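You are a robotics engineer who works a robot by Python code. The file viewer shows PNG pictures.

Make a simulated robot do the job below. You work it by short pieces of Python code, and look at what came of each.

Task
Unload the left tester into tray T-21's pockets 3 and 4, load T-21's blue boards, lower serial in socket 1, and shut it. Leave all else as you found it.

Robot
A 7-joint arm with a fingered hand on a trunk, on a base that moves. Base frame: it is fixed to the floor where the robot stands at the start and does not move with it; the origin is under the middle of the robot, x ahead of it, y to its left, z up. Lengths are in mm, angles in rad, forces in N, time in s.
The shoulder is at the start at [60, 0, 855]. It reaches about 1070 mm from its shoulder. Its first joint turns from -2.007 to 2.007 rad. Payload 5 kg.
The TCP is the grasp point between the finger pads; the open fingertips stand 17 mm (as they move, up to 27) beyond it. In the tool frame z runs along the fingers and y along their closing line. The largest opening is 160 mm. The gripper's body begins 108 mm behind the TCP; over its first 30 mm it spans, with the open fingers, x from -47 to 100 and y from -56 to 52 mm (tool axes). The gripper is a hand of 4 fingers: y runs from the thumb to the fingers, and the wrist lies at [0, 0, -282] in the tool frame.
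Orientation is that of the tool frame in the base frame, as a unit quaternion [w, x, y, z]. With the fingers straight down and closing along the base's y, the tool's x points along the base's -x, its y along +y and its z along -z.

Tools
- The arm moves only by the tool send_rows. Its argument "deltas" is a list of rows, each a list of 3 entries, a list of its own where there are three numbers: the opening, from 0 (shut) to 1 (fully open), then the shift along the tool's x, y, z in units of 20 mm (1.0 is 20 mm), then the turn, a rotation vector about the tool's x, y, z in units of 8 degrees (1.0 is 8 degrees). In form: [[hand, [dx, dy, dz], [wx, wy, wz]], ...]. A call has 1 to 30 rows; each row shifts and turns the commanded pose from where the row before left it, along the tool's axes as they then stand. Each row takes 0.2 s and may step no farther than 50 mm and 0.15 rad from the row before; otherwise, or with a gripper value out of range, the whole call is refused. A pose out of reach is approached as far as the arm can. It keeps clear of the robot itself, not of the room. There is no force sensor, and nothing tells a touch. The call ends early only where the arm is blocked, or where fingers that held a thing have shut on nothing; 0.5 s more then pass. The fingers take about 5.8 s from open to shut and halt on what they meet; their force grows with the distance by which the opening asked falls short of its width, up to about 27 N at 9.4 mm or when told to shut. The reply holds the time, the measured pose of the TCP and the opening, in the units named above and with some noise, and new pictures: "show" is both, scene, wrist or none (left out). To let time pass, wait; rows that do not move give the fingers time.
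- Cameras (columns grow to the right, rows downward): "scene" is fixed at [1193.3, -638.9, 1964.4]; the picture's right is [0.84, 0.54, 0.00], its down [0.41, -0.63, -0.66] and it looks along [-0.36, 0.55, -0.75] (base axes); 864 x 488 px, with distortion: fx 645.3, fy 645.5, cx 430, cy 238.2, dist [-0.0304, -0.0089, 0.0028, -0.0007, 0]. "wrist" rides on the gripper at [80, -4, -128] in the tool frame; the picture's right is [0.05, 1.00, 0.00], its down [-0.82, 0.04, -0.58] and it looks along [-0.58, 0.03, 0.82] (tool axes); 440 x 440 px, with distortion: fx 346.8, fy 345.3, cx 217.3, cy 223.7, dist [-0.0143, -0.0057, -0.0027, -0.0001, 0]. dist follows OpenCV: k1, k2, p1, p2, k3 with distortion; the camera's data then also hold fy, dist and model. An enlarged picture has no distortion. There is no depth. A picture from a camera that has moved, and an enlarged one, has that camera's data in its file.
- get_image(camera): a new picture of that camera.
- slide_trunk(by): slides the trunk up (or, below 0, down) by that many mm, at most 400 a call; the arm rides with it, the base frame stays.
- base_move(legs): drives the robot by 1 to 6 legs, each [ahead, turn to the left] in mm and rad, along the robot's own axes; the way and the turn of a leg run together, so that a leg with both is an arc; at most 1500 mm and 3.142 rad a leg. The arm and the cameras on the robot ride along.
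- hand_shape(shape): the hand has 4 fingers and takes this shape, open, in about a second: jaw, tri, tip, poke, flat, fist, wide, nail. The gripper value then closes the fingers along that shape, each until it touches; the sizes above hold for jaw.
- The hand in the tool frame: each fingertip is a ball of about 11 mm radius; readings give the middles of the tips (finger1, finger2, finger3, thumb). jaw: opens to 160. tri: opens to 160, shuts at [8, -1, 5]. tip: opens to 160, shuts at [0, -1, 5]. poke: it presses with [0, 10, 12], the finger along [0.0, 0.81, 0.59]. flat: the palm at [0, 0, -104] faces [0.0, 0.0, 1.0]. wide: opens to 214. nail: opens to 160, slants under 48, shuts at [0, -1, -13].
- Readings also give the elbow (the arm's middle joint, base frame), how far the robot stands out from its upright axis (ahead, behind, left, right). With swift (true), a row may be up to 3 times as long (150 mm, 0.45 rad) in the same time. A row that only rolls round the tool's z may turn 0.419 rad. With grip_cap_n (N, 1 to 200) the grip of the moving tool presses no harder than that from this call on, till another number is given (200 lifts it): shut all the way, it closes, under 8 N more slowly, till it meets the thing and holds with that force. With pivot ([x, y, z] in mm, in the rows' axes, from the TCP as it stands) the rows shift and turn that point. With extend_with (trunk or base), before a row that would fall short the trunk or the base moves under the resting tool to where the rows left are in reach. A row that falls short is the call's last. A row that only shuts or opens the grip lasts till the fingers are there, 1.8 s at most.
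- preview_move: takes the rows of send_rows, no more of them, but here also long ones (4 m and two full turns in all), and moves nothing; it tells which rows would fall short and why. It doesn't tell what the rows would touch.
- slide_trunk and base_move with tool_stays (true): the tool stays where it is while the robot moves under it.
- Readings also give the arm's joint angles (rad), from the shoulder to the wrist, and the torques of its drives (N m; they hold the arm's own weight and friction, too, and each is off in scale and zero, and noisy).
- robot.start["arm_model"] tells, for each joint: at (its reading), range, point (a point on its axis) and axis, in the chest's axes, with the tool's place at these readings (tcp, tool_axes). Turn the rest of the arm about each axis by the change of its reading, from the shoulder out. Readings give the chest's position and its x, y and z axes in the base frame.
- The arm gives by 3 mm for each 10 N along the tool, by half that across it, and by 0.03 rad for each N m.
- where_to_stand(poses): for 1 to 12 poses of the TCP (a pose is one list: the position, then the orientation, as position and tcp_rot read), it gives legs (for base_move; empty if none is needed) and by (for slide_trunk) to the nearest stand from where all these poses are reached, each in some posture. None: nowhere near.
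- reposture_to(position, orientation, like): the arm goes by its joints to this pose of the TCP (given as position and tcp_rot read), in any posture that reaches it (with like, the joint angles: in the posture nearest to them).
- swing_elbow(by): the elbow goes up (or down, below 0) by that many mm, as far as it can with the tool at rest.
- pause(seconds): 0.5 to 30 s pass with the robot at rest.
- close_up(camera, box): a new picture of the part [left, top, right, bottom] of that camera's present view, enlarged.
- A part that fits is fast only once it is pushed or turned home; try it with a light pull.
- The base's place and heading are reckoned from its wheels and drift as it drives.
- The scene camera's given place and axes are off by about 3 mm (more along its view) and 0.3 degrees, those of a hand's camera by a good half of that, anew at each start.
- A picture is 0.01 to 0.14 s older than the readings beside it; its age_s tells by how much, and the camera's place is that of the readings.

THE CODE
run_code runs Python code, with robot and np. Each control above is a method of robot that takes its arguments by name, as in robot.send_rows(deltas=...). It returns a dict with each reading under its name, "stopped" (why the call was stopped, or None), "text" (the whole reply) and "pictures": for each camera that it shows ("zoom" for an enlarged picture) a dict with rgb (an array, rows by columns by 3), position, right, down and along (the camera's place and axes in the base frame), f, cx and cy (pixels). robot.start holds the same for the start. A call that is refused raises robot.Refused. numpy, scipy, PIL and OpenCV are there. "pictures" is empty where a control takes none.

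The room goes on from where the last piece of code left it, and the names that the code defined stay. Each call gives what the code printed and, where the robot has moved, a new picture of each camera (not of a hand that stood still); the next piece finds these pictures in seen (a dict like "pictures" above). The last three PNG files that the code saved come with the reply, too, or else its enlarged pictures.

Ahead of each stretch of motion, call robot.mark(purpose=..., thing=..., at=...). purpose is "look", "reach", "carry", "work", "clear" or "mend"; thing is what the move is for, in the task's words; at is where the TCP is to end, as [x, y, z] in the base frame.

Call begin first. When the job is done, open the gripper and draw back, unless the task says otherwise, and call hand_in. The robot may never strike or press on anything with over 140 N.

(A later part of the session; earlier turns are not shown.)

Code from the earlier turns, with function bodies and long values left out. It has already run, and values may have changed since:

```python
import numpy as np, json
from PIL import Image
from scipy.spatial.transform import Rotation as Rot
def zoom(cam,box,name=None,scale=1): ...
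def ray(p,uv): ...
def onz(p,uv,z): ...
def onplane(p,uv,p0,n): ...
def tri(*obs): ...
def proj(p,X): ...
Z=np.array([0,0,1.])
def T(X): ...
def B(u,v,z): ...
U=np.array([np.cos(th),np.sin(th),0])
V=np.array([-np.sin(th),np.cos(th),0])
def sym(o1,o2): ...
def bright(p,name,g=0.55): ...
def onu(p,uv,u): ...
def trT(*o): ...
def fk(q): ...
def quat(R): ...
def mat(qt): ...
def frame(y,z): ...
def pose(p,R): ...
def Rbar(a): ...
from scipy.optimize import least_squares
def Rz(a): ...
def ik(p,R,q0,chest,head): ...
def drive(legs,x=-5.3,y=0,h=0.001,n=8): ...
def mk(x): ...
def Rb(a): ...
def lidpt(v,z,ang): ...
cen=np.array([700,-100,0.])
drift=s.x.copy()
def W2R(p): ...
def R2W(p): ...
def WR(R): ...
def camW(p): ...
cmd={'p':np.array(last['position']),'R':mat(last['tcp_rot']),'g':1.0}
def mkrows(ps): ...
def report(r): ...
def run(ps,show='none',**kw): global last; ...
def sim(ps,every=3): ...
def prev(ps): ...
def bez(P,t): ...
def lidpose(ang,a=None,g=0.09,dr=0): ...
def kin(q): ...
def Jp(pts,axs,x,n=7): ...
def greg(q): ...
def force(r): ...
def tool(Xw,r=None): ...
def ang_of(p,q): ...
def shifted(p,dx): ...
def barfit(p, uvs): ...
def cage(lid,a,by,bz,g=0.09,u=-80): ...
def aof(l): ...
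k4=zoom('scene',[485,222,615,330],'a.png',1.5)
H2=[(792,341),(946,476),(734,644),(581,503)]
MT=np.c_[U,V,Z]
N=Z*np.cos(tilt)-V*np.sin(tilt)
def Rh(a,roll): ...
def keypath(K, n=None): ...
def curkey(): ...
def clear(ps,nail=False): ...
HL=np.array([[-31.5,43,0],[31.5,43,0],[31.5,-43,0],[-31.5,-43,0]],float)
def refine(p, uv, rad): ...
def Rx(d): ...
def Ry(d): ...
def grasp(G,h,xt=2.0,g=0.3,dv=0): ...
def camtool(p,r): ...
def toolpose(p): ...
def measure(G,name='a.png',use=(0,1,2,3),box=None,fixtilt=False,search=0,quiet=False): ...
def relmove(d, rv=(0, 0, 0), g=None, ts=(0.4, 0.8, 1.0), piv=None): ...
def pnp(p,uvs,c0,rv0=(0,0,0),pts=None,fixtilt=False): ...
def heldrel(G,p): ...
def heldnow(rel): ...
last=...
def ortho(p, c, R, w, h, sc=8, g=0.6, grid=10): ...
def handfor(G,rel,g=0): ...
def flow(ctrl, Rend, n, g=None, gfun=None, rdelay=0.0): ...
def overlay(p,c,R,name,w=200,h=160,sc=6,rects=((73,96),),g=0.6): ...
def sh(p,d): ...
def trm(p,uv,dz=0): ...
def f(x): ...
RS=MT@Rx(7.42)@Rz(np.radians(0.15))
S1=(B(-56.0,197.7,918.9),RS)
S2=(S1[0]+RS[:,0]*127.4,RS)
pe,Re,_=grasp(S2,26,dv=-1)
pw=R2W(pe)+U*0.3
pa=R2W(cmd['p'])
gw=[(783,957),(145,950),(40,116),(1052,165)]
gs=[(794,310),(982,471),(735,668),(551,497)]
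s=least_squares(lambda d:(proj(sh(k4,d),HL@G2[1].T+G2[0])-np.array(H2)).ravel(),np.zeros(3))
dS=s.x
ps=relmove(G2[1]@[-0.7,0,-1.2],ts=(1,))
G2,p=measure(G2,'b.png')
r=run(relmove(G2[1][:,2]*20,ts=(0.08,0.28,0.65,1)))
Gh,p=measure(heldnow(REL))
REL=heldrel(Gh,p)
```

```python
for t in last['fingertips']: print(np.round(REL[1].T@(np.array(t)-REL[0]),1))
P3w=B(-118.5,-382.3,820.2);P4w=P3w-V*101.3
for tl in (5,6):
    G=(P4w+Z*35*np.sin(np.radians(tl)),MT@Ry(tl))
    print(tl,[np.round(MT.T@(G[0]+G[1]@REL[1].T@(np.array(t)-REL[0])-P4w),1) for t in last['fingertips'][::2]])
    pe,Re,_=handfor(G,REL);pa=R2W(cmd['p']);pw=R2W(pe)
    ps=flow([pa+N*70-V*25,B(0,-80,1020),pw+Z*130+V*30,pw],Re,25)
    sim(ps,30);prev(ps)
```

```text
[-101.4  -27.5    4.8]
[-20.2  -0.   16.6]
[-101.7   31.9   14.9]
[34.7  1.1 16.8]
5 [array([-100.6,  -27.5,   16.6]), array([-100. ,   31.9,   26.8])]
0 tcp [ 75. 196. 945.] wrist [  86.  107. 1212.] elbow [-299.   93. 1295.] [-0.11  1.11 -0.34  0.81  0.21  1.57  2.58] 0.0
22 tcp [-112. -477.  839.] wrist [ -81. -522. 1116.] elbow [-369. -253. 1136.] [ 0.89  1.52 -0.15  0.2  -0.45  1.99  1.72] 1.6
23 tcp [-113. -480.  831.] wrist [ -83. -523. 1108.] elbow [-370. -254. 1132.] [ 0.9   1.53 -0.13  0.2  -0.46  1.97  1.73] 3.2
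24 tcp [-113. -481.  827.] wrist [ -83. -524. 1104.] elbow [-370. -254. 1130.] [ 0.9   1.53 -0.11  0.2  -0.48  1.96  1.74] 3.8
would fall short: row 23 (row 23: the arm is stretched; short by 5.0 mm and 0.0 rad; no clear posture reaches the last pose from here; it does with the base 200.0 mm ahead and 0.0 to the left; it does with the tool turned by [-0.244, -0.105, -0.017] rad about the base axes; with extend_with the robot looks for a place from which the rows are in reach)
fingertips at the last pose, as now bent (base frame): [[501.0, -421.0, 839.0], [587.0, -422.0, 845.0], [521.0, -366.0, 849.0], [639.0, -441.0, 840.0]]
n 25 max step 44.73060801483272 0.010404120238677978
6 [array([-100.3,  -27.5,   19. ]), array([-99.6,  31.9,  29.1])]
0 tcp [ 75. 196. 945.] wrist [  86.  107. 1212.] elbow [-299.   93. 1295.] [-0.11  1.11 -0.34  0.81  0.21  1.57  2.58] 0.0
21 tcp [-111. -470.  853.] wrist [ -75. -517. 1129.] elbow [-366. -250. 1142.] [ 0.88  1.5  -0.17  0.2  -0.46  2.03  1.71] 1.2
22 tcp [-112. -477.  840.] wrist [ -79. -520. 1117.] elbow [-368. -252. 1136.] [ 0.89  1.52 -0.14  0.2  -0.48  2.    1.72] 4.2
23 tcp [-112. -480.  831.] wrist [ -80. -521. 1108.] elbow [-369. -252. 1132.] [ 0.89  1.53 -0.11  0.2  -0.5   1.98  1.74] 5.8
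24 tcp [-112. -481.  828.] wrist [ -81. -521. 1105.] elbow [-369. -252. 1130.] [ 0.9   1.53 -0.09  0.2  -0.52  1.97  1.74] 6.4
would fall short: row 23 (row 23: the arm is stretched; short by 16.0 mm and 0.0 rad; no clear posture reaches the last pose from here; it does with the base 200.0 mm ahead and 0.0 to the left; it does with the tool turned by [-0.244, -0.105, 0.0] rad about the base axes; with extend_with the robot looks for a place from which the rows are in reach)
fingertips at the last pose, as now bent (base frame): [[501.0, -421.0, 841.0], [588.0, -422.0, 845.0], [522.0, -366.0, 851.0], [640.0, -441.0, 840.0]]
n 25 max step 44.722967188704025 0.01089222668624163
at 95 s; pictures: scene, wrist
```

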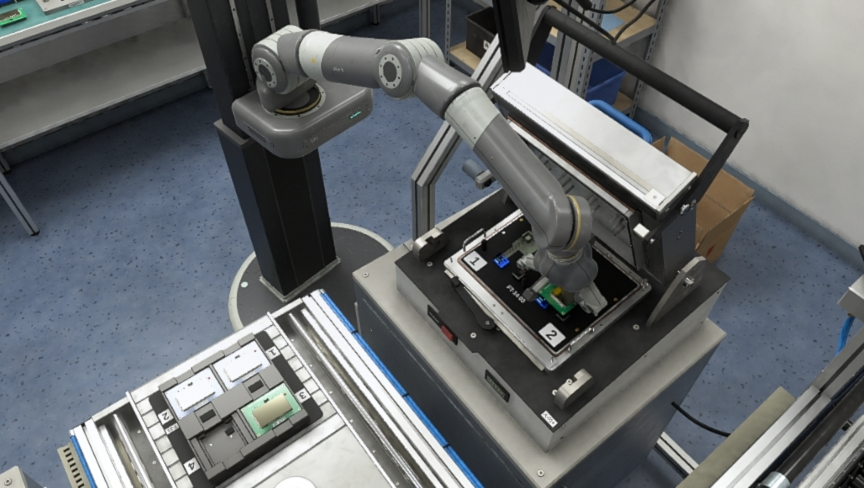

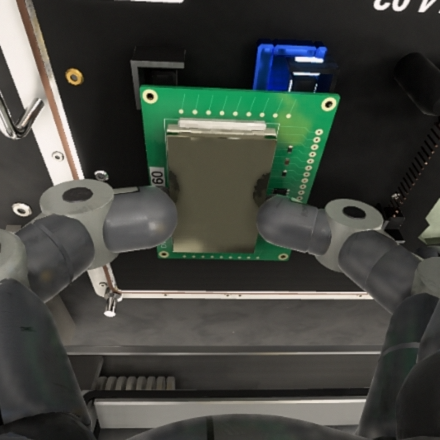

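```python
G=(P4w+Z*3.6,MT@Ry(5.8));pe,Re,_=handfor(G,REL);pa=R2W(cmd['p']);pw=R2W(pe)
mid=pw+Z*70+V*55+U*6
ps=flow([pa+N*70-V*25,B(0,-80,1020),mid+Z*50+V*90+U*15,mid],Re,22)
sim(ps,7);prev(ps)
r=run(ps);force(r)
Gh,p=measure(heldnow(REL));REL=heldrel(Gh,p)
Wb=camW(robot.get_image(camera='wrist')['pictures']['wrist'])
assert not r['stopped']
r=robot.base_move(legs=[[0,-0.65]],tool_stays=True);last=r;report(r);print(r['robot x, y, heading'])
Gh,p=measure(heldnow(REL));REL=heldrel(Gh,p)
Wa=camW(robot.get_image(camera='wrist')['pictures']['wrist'])
Image.fromarray(np.hstack([Wb['rgb'],Wa['rgb']])).resize((1760,880),Image.LANCZOS).save('b.png')
```

```text
0 tcp [ 75. 196. 946.] wrist [  86.  106. 1213.] elbow [-300.   93. 1296.] [-0.11  1.11 -0.34  0.81  0.21  1.57  2.58] 0.0
7 tcp [ 26.  14. 993.] wrist [  45.  -63. 1264.] elbow [-329.    7. 1370.] [ 0.14  0.89 -0.23  1.08 -0.    1.59  2.38] 0.0
14 tcp [ -67. -281.  951.] wrist [ -36. -338. 1226.] elbow [-349. -132. 1351.] [ 0.58  0.94 -0.19  1.06 -0.2   1.63  2.02] 0.0
21 tcp [-106. -426.  898.] wrist [ -69. -472. 1174.] elbow [-358. -217. 1262.] [ 0.8   1.19 -0.14  0.71 -0.36  1.76  1.85] 0.0
every row is in reach
fingertips at the last pose, as now bent (base frame): [[525.0, -371.0, 910.0], [612.0, -372.0, 915.0], [546.0, -316.0, 921.0], [664.0, -391.0, 910.0]]
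n 22 max step 44.7315726810752 0.012221832890860295
t 100.2 stopped None T [-106.  -426.7  899.3] err tool [ 0.6 -0.3 -2. ] rot err [0.004 0.003 0.001] w 31.6
  tips [[30.3, 105.4, -1.1], [0.6, 26.1, -11.9], [-30.0, 105.3, -1.6], [-0.5, -28.7, -13.4]] 
  q [0.686, 1.225, -0.475, 0.707, -0.079, 1.805, 1.733] tau [0.21, -29.31, -2.77, -10.78, 0.3, 0.14, 0.19] elbow [-337. -194. 1254.] chest 1155.6
  force by hand (u,v,z) [0.8 0.  0.2] tool [-0.1 -0.8 -0.3]
pose T [-110.52 -429.5   894.78] deg [-0.16  6.24  0.08] res 0.11
  pinch in board [ 6.77  0.48 15.76] rel rot [-1.    1.83 -0.1 ] cam-tcp vs reading [ 1.5  0.1 -0.9] vs cmd [ 2.  -0.9  0.9]
t 106.1 stopped None T [ -98.4 -417.7  899.3] err tool [-8.4 -7.9 -1.4] rot err [-0.004  0.004 -0.007] w 31.2
  tips [[30.3, 105.4, -1.1], [0.6, 26.1, -11.9], [-30.0, 105.3, -1.6], [-0.5, -28.7, -13.4]] 
  q [0.012, 1.131, -0.335, 0.86, -0.152, 1.689, 1.852] tau [0.57, -28.78, -2.17, -11.66, 0.36, 0.08, 0.11] elbow [-344. -209. 1288.] chest 1155.3
[205.0, 228.2, -0.827]
pose T [-105.45 -420.34  895.03] deg [-0.02  5.79  0.57] res 0.07
  pinch in board [ 7.01  0.45 16.  ] rel rot [-1.72  1.85 -0.1 ] cam-tcp vs reading [-1.   0.2 -0.3] vs cmd [7.1 8.3 1.5]
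at 106 s; pictures: scene, wrist, a.png, b.png
```

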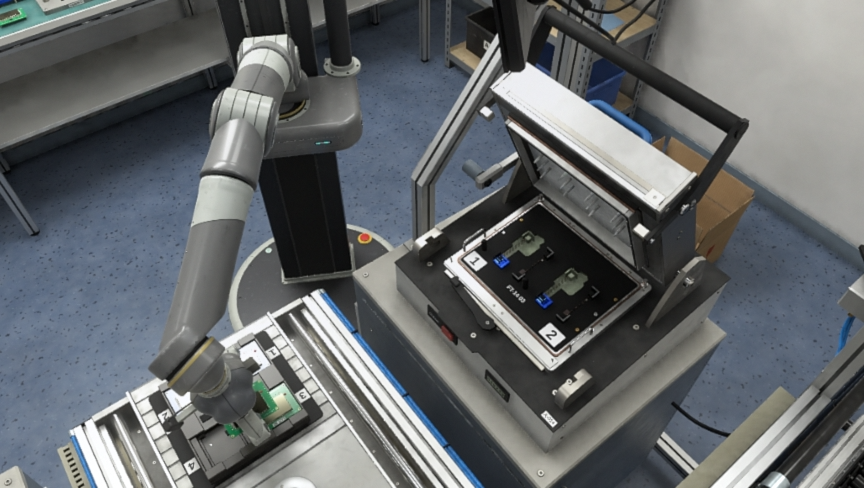

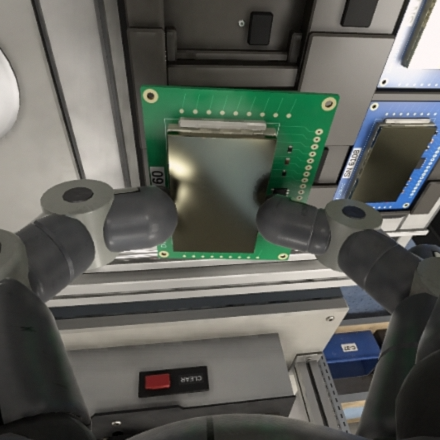

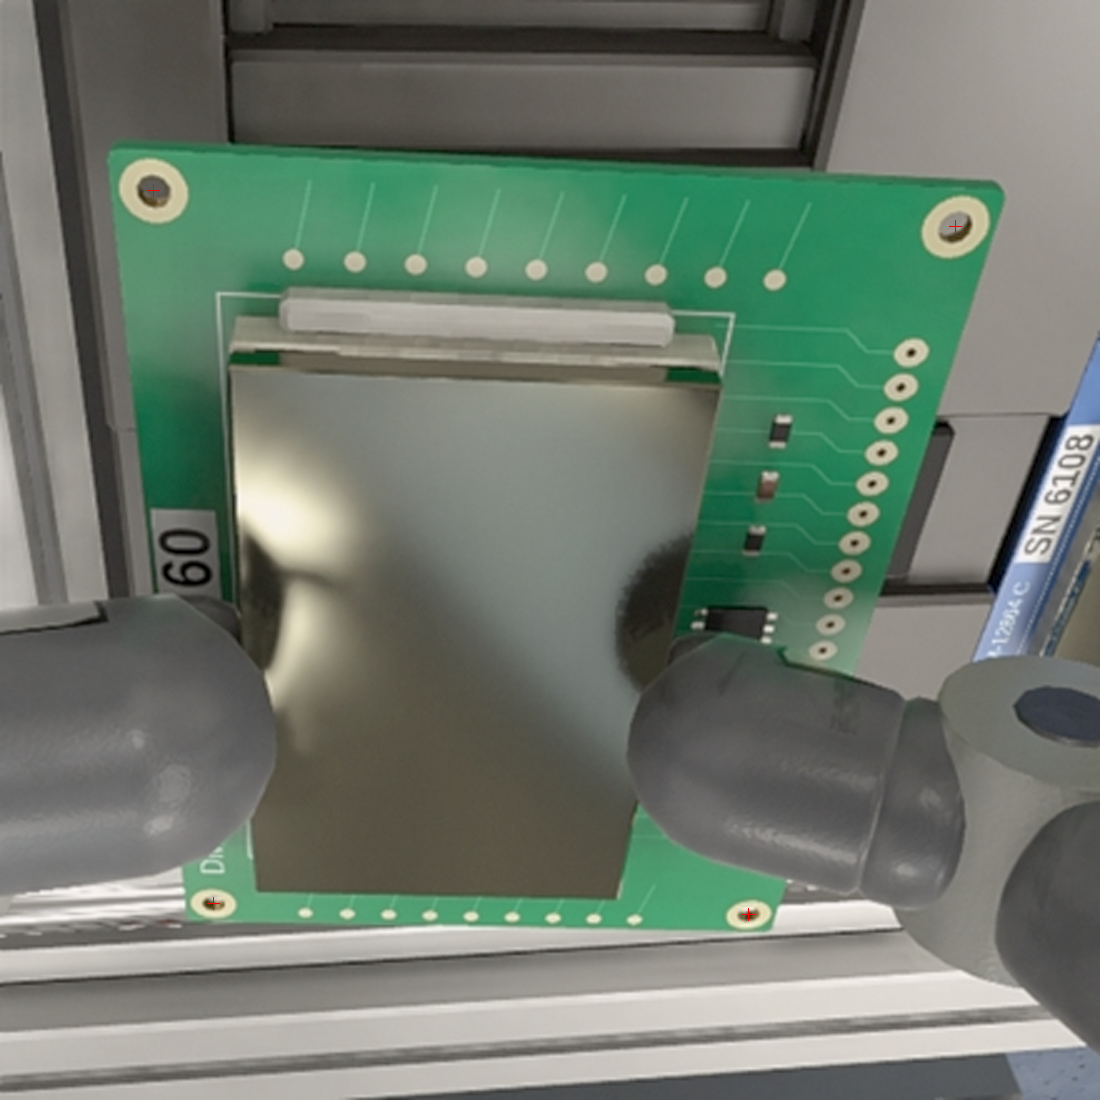

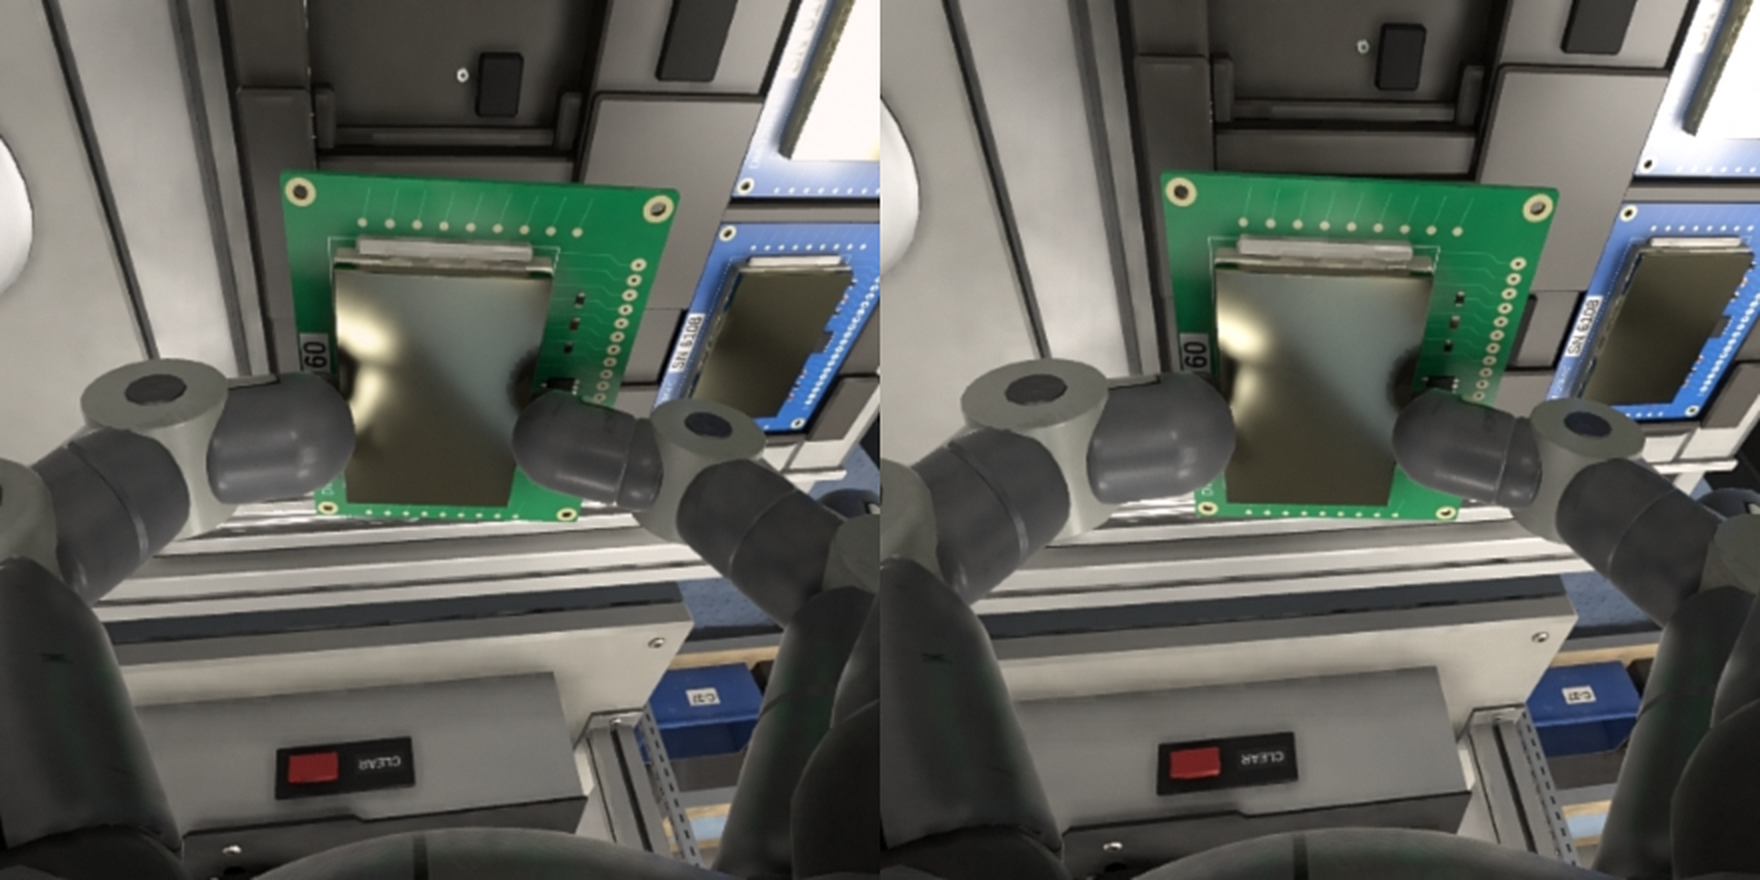

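```python
prs=[((462,75),(482,46),806),((745,186),(768,163),820.2),((727,232),(747.5,212),820.2),((797,424),(812,410),820.2),((656,642),(660,637),763),((232,849),(233,847),861)]
Wb2=dict(Wb,scale=2);Wa2=dict(Wa,scale=2)
X=np.array([onz(Wb2,a,z) for a,b,z in prs]);print(np.array([T(x) for x in X]))
bc=R2W([205,228,0])
def f(x): return (proj(Wa2,(X-bc)@Rz(x[3]).T+bc+x[:3])-np.array([b for a,b,z in prs])).ravel()
s=least_squares(f,np.zeros(4));print(s.x,np.abs(s.fun).max(),'shift at tray',MT.T@(Rz(s.x[3])@(P4w-bc)+bc+s.x[:3]-P4w),'at socket',MT.T@(Rz(s.x[3])@(S2[0]-bc)+bc+s.x[:3]-S2[0]))
tp,tR=toolpose(p)
cmd['p']=(np.array(last['position'])+W2R(tp))/2-[0,0,1];cmd['R']=Rot.from_matrix([mat(last['tcp_rot']),WR(tR)]).mean().as_matrix()
newc=W2R(Rz(s.x[3])@(cen-bc)+bc+s.x[:3]*[1,1,0]);drift=np.r_[newc-cen,drift[3]+s.x[3]];print(drift)
G=(P4w+Z*(3.6+12),MT@Ry(5.8));pe,Re,_=handfor(G,REL);pw=R2W(pe)
ps=flow([pw+Z*40,pw],Re,7);sim(ps,3);prev(ps)
r=run(ps,grip_cap_n=3);force(r)
Gh,p=measure(heldnow(REL));REL=heldrel(Gh,p)
wf=camW(zoom('wrist',[60,0,440,300],None,1))
sa=zoom('scene',[170,400,260,475],'b.png',1.5);bright(sa,'b.png',0.7)
c=Gh[0].copy();c[2]=822.6
overlay(wf,c,MT,'c.png',rects=((70,93),),g=0.5);print(T(wf['position']))
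```

```text
[[-120.533 -465.647  806.   ]
 [-206.506 -441.093  820.2  ]
 [-206.339 -426.094  820.2  ]
 [-270.291 -339.056  820.2  ]
 [-315.356  -47.517  763.   ]
 [   8.658   14.536  861.   ]]
[-2.003 -0.871  1.305  0.005] 1.5240110208909528 shift at tray [0.929 1.632 1.305] at socket [-2.638  2.616  1.305]
[1.963 4.815 1.066 0.006]
0 tcp [-101. -424.  897.] wrist [ -62. -468. 1173.] elbow [-345. -216. 1283.] [ 0.03  1.14 -0.31  0.85 -0.17  1.69  1.86] 0.0
3 tcp [-109. -467.  873.] wrist [ -71. -511. 1149.] elbow [-353. -250. 1240.] [ 0.13  1.25 -0.25  0.67 -0.25  1.76  1.82] 0.0
6 tcp [-112. -481.  840.] wrist [ -73. -525. 1116.] elbow [-357. -265. 1206.] [ 0.17  1.34 -0.2   0.57 -0.3   1.76  1.83] 0.0
every row is in reach
fingertips at the last pose, as now bent (base frame): [[503.0, -420.0, 852.0], [589.0, -420.0, 857.0], [524.0, -365.0, 862.0], [641.0, -439.0, 852.0]]
n 7 max step 18.183727190809066 0.0005158435035048852
t 107.8 stopped None T [-112.5 -480.5  839.7] err tool [-0.3  0.1  0.1] rot err [-0.002  0.    -0.003] w 31.2
  tips [[29.7, 109.6, -4.4], [0.6, 26.1, -11.9], [-30.4, 109.8, -4.4], [-0.5, -28.7, -13.4]] 
  q [0.133, 1.354, -0.339, 0.557, -0.178, 1.784, 1.778] tau [-0.02, -29.76, -1.49, -12.12, 0.35, 0.18, 0.19] elbow [-351. -260. 1201.] chest 1155.3
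  force by hand (u,v,z) [ 1.5 -0.2  0.4] tool [ 0.1 -1.4 -0.7]
pose T [-117.64 -484.47  835.74] deg [0.05 5.95 0.28] res 0.17
  pinch in board [ 6.93  0.45 16.01] rel rot [-1.68  1.86 -0.13] cam-tcp vs reading [ 0.9 -1.1 -0. ] vs cmd [ 0.8 -0.8 -0.1]
[ -91.656 -582.91   949.934]
at 108 s; pictures: scene, wrist, a.png, b.png, c.png
```

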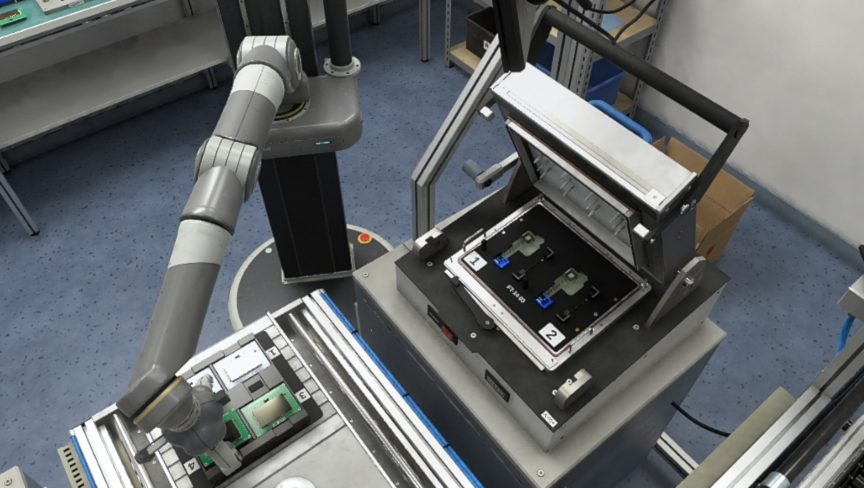

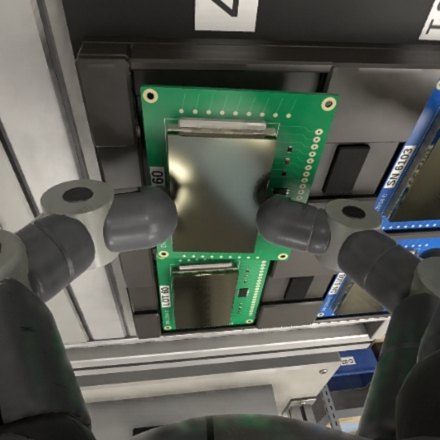

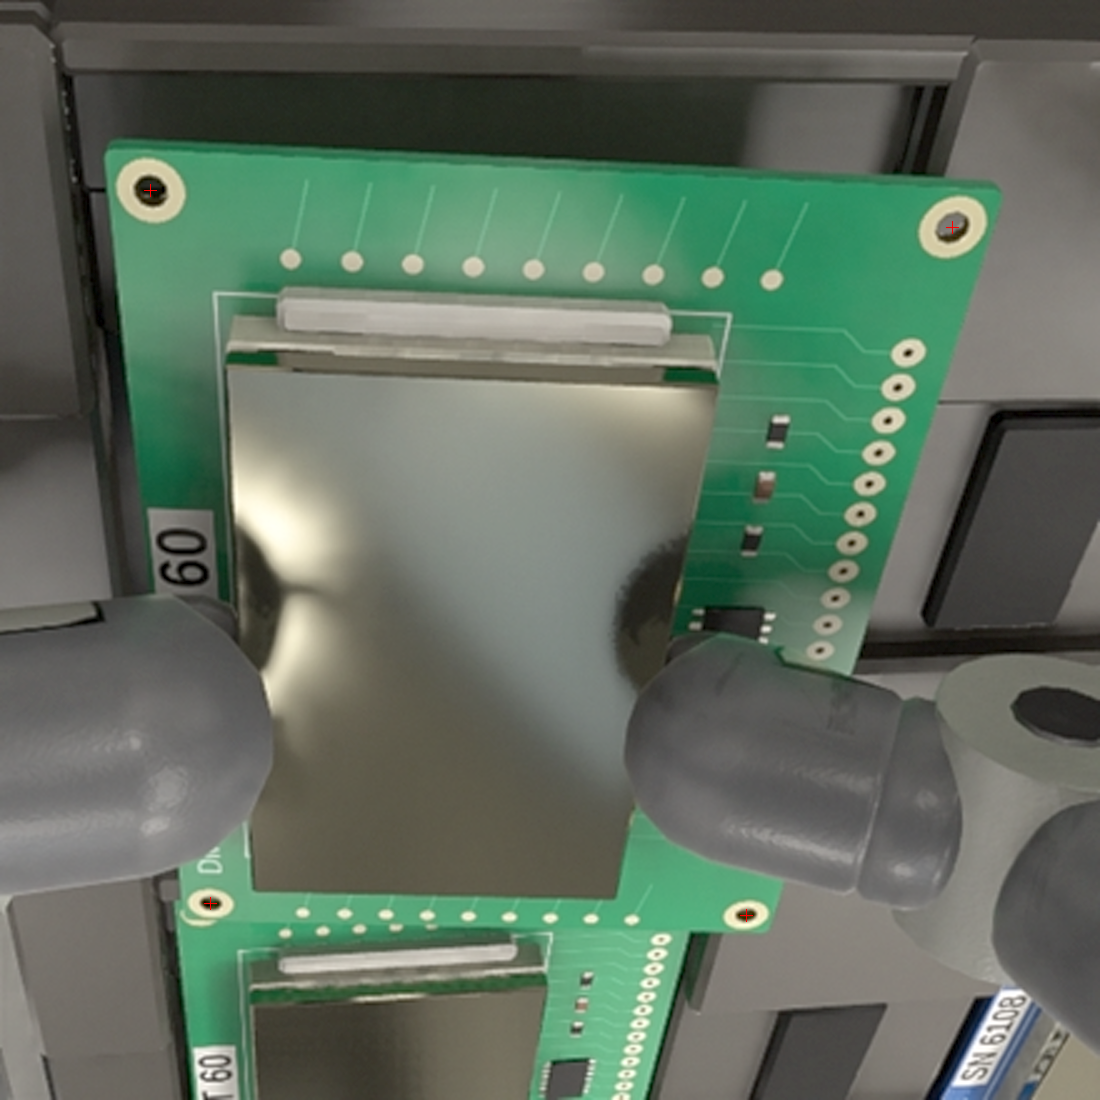

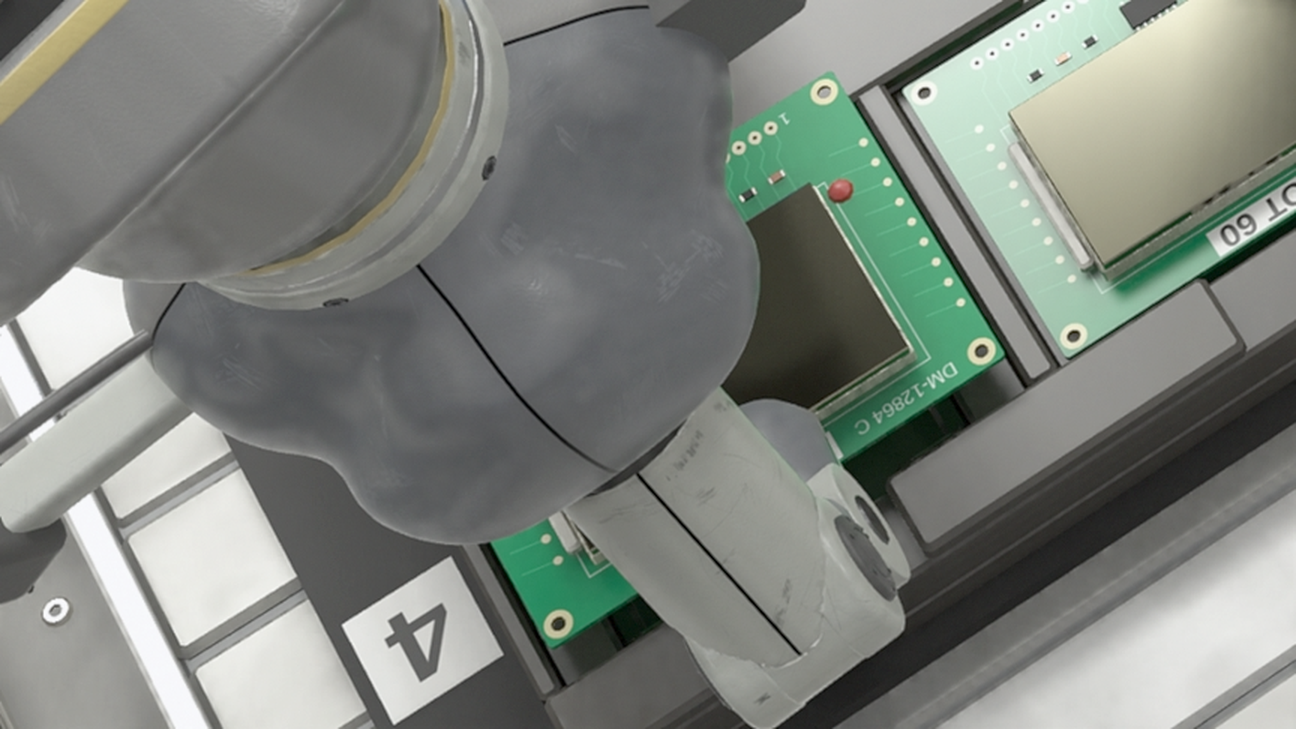

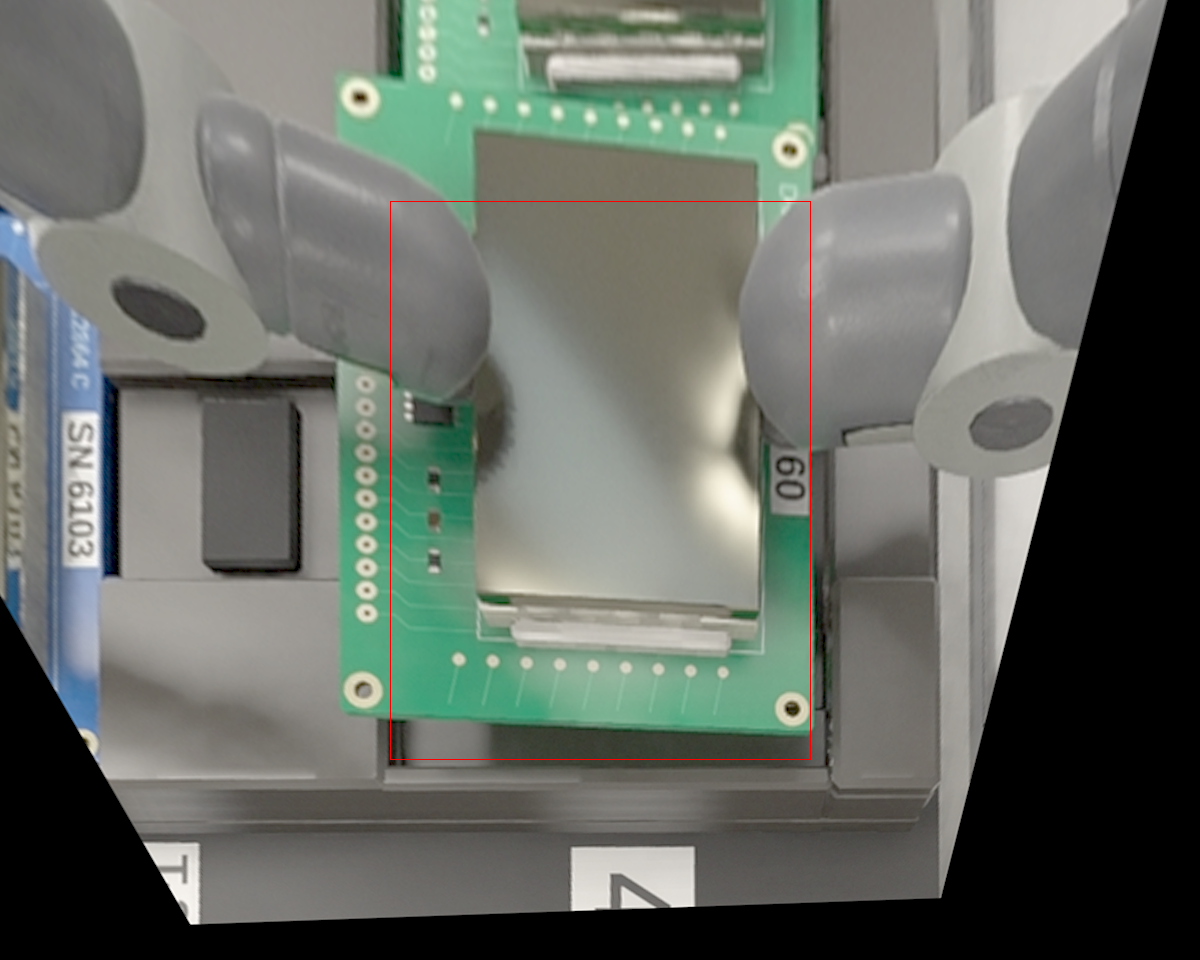

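```python
rv=(0.4,0,0.2)
ps=[relmove(MT@[1.1,0,-d],rv,ts=(1,))[0] for d in (3,7.5,10.7,11.9)]
r=run(ps);force(r)
Gh,p=measure(heldnow(REL));REL=heldrel(Gh,p)
wf=camW(zoom('wrist',[60,0,440,300],None,1))
sa=zoom('scene',[170,400,260,475],'b.png',1.5);bright(sa,'b.png',0.7)
c=Gh[0].copy();c[2]-=1.2
overlay(wf,c,MT,'c.png',rects=((70,93),),g=0.5)
```

```text
t 108.9 stopped None T [-111.5 -481.3  827.2] err tool [0.6 0.2 0.5] rot err [0.001 0.004 0.004] w 31.2
  tips [[29.7, 109.6, -4.4], [0.6, 26.1, -11.9], [-30.4, 109.8, -4.4], [-0.5, -28.7, -13.4]] 
  q [0.133, 1.367, -0.333, 0.565, -0.161, 1.745, 1.803] tau [0.54, -29.61, -1.64, -11.95, 0.35, 0.13, 0.08] elbow [-352. -254. 1193.] chest 1155.3
  force by hand (u,v,z) [ 1.1 -0.5  0.3] tool [ 0.5 -1.1 -0.5]
pose T [-116.7  -483.78  823.44] deg [ 0.03  5.17 -0.29] res 0.14
  pinch in board [ 7.09  0.49 15.97] rel rot [-2.04  2.12 -0.09] cam-tcp vs reading [0.8 0.3 0.2] vs cmd [ 0.6 -0.2 -0.4]
at 109 s; pictures: scene, wrist, a.png, b.png, c.png
```

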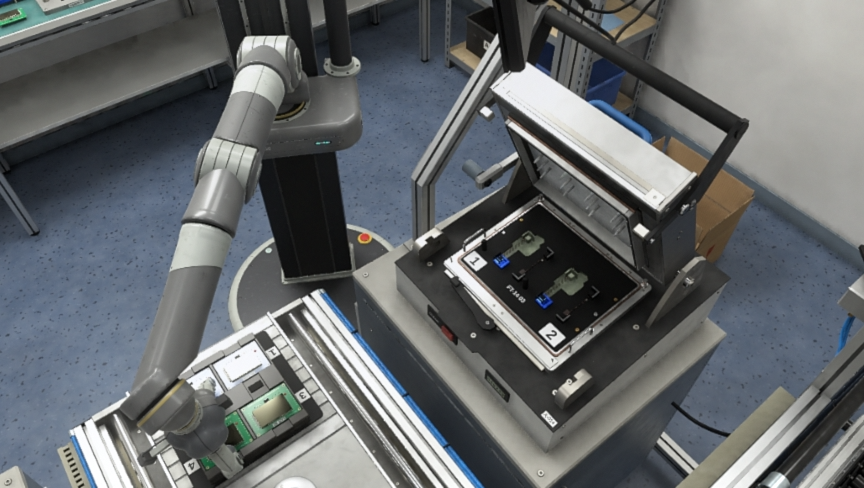

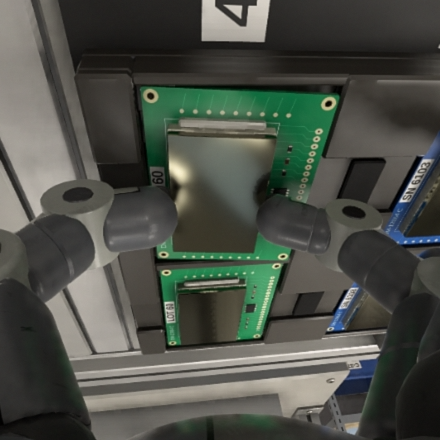

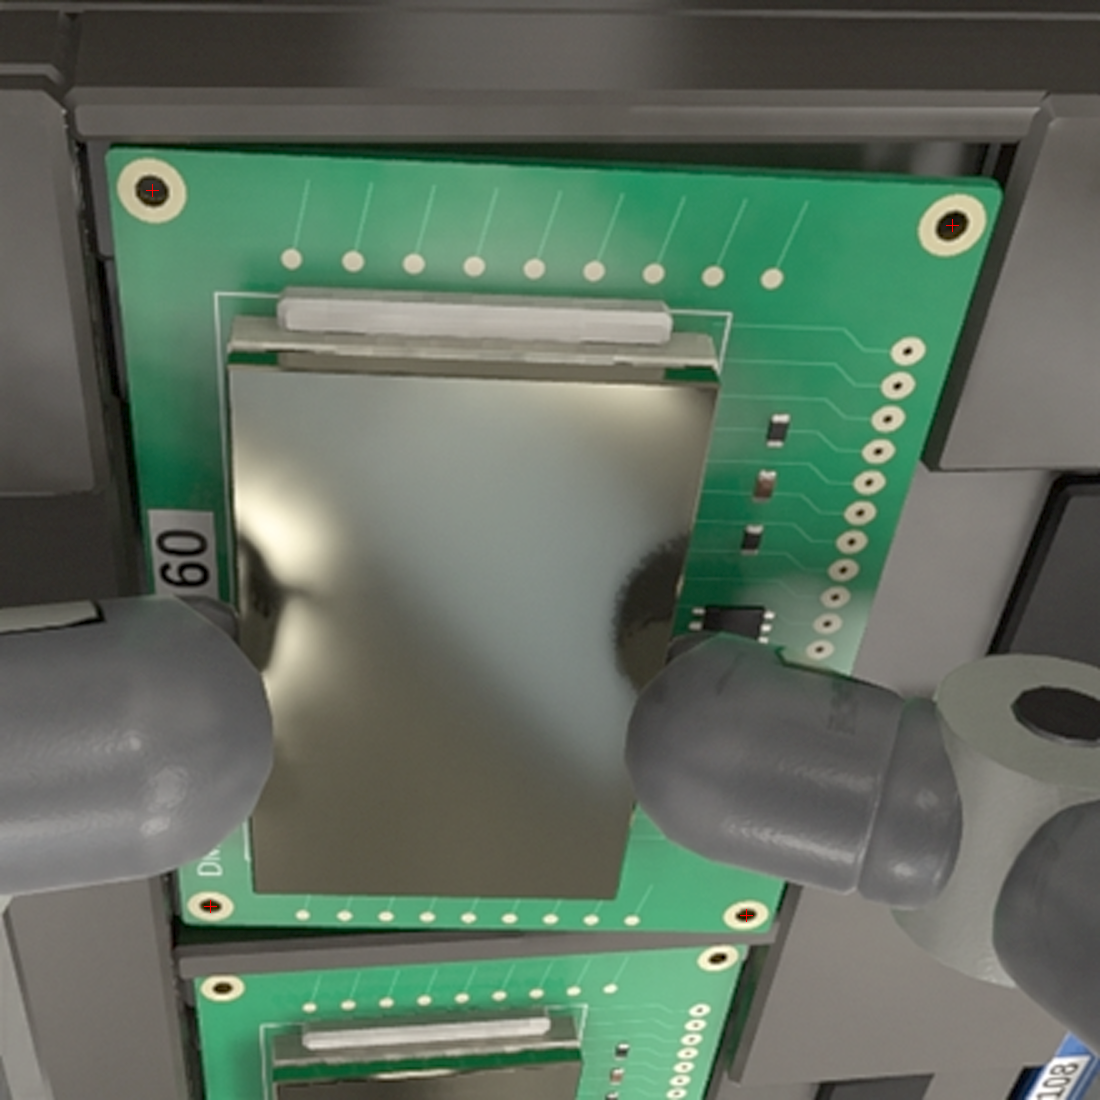

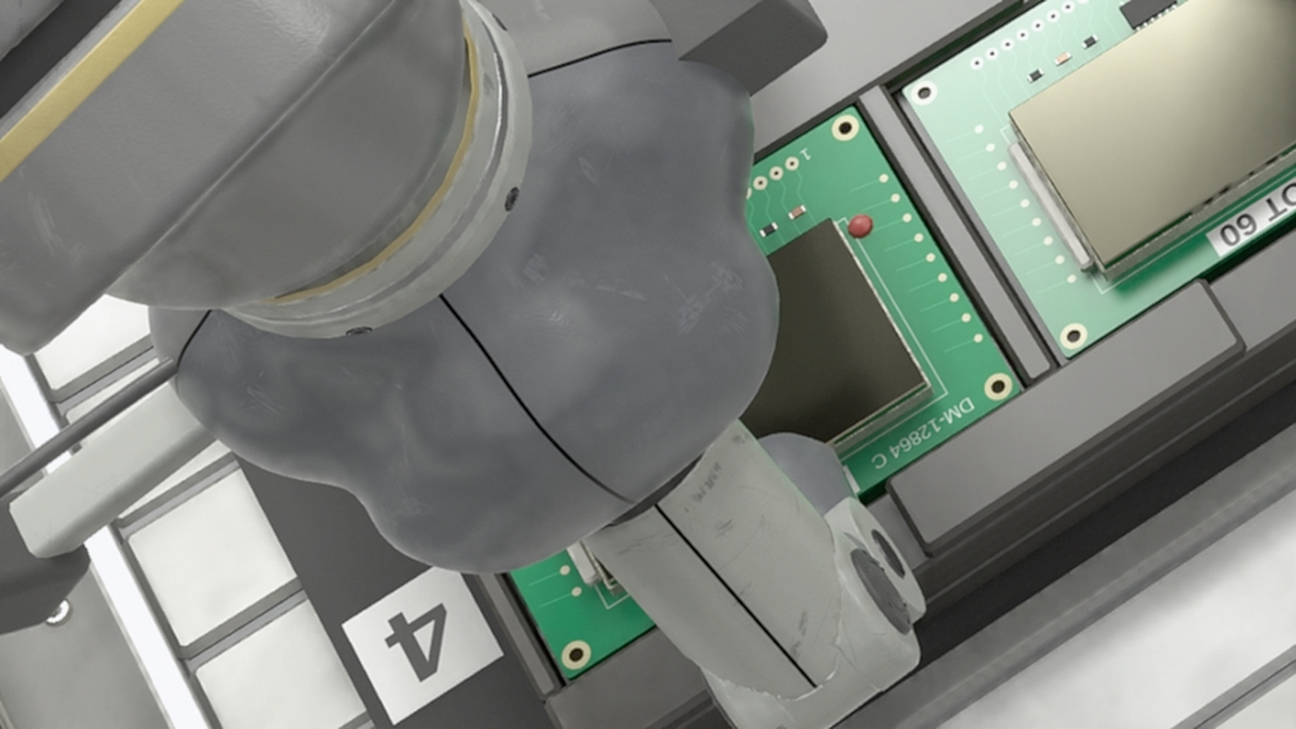

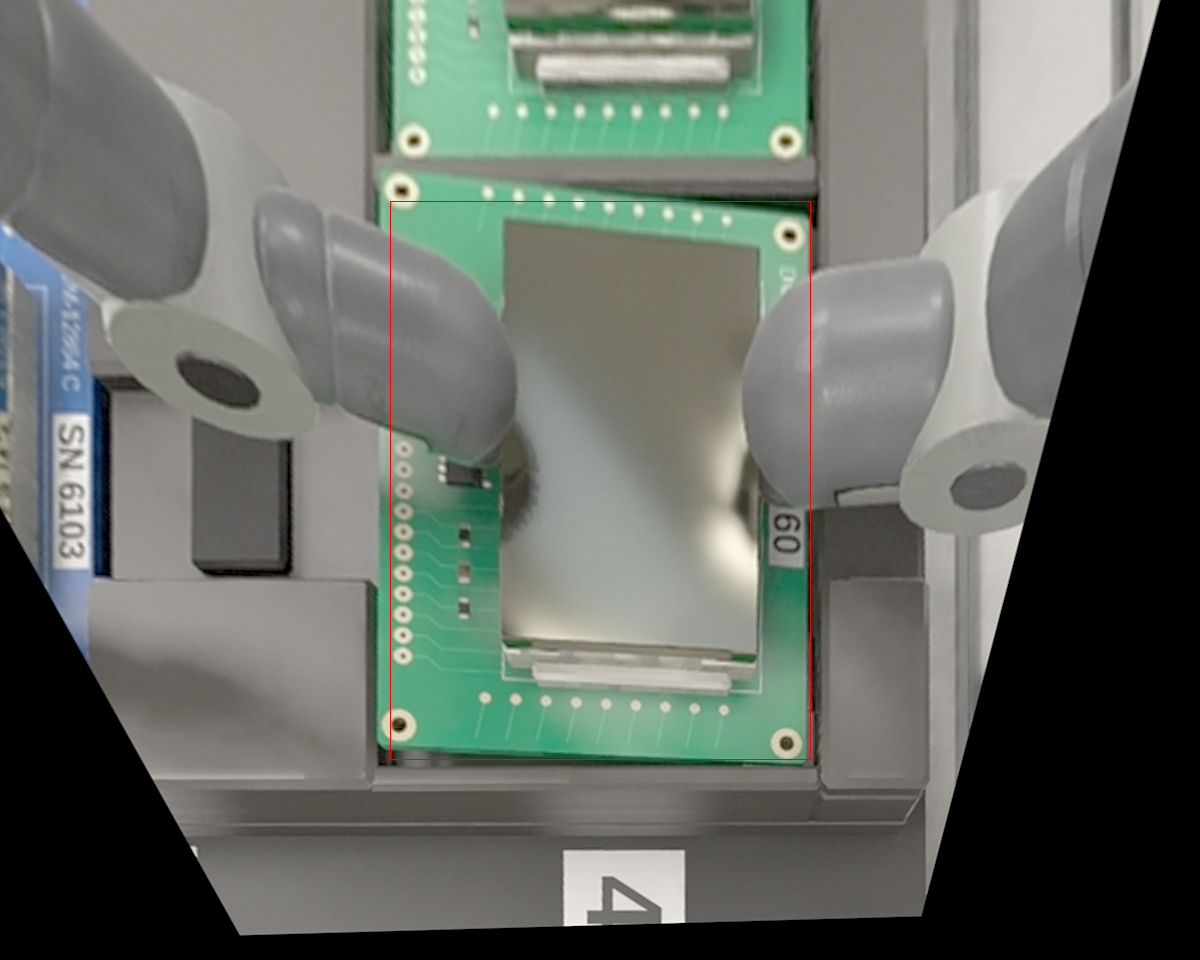

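```python
robot.mark(purpose='clear',thing='green board in pocket 4',at=[float(x) for x in cmd['p']+[0,0,40]])
r=run(relmove([0,0,0],g=0.285,ts=(1,)));force(r)
G4,p=measure((Gh[0]-Z*3.1,MT))
G3b,_=measure((G4[0]+V*101.3,MT),'c.png')
sa=zoom('scene',[170,400,260,475],'b.png',1.5);bright(sa,'b.png',0.7)
```

```text
t 110.2 stopped None T [-111.5 -481.3  827.4] err tool [0.6 0.2 0.3] rot err [0.001 0.004 0.004] w 46.5
  tips [[29.5, 125.0, -13.4], [0.7, 32.4, -10.8], [-29.3, 123.0, -14.1], [0.1, -35.6, -14.2]] 
  q [0.133, 1.365, -0.333, 0.565, -0.161, 1.745, 1.803] tau [0.46, -29.27, -1.5, -11.89, 0.31, 0.2, 0.14] elbow [-352. -254. 1193.] chest 1155.3
  force by hand (u,v,z) [ 1.  -0.3  0. ] tool [ 0.2 -0.9 -0.2]
pose T [-116.43 -483.54  820.34] deg [ 0.01  0.09 -0.84] res 0.09
  pinch in board [ 8.18  0.38 18.64] rel rot [-7.12  2.14  0.33] cam-tcp vs reading [0.8 0.4 0.3] vs cmd [ 0.6 -0.2 -0.1]
pose T [-117.23 -381.64  820.44] deg [ 0.04  0.09 -0.01] res 0.02
  pinch in board [   9.01 -101.62   18.62] rel rot [-6.97  2.13  1.16] cam-tcp vs reading [0.8 0.4 0.3] vs cmd [ 0.6 -0.2 -0.1]
at 110 s; pictures: scene, wrist, a.png, c.png, b.png
```

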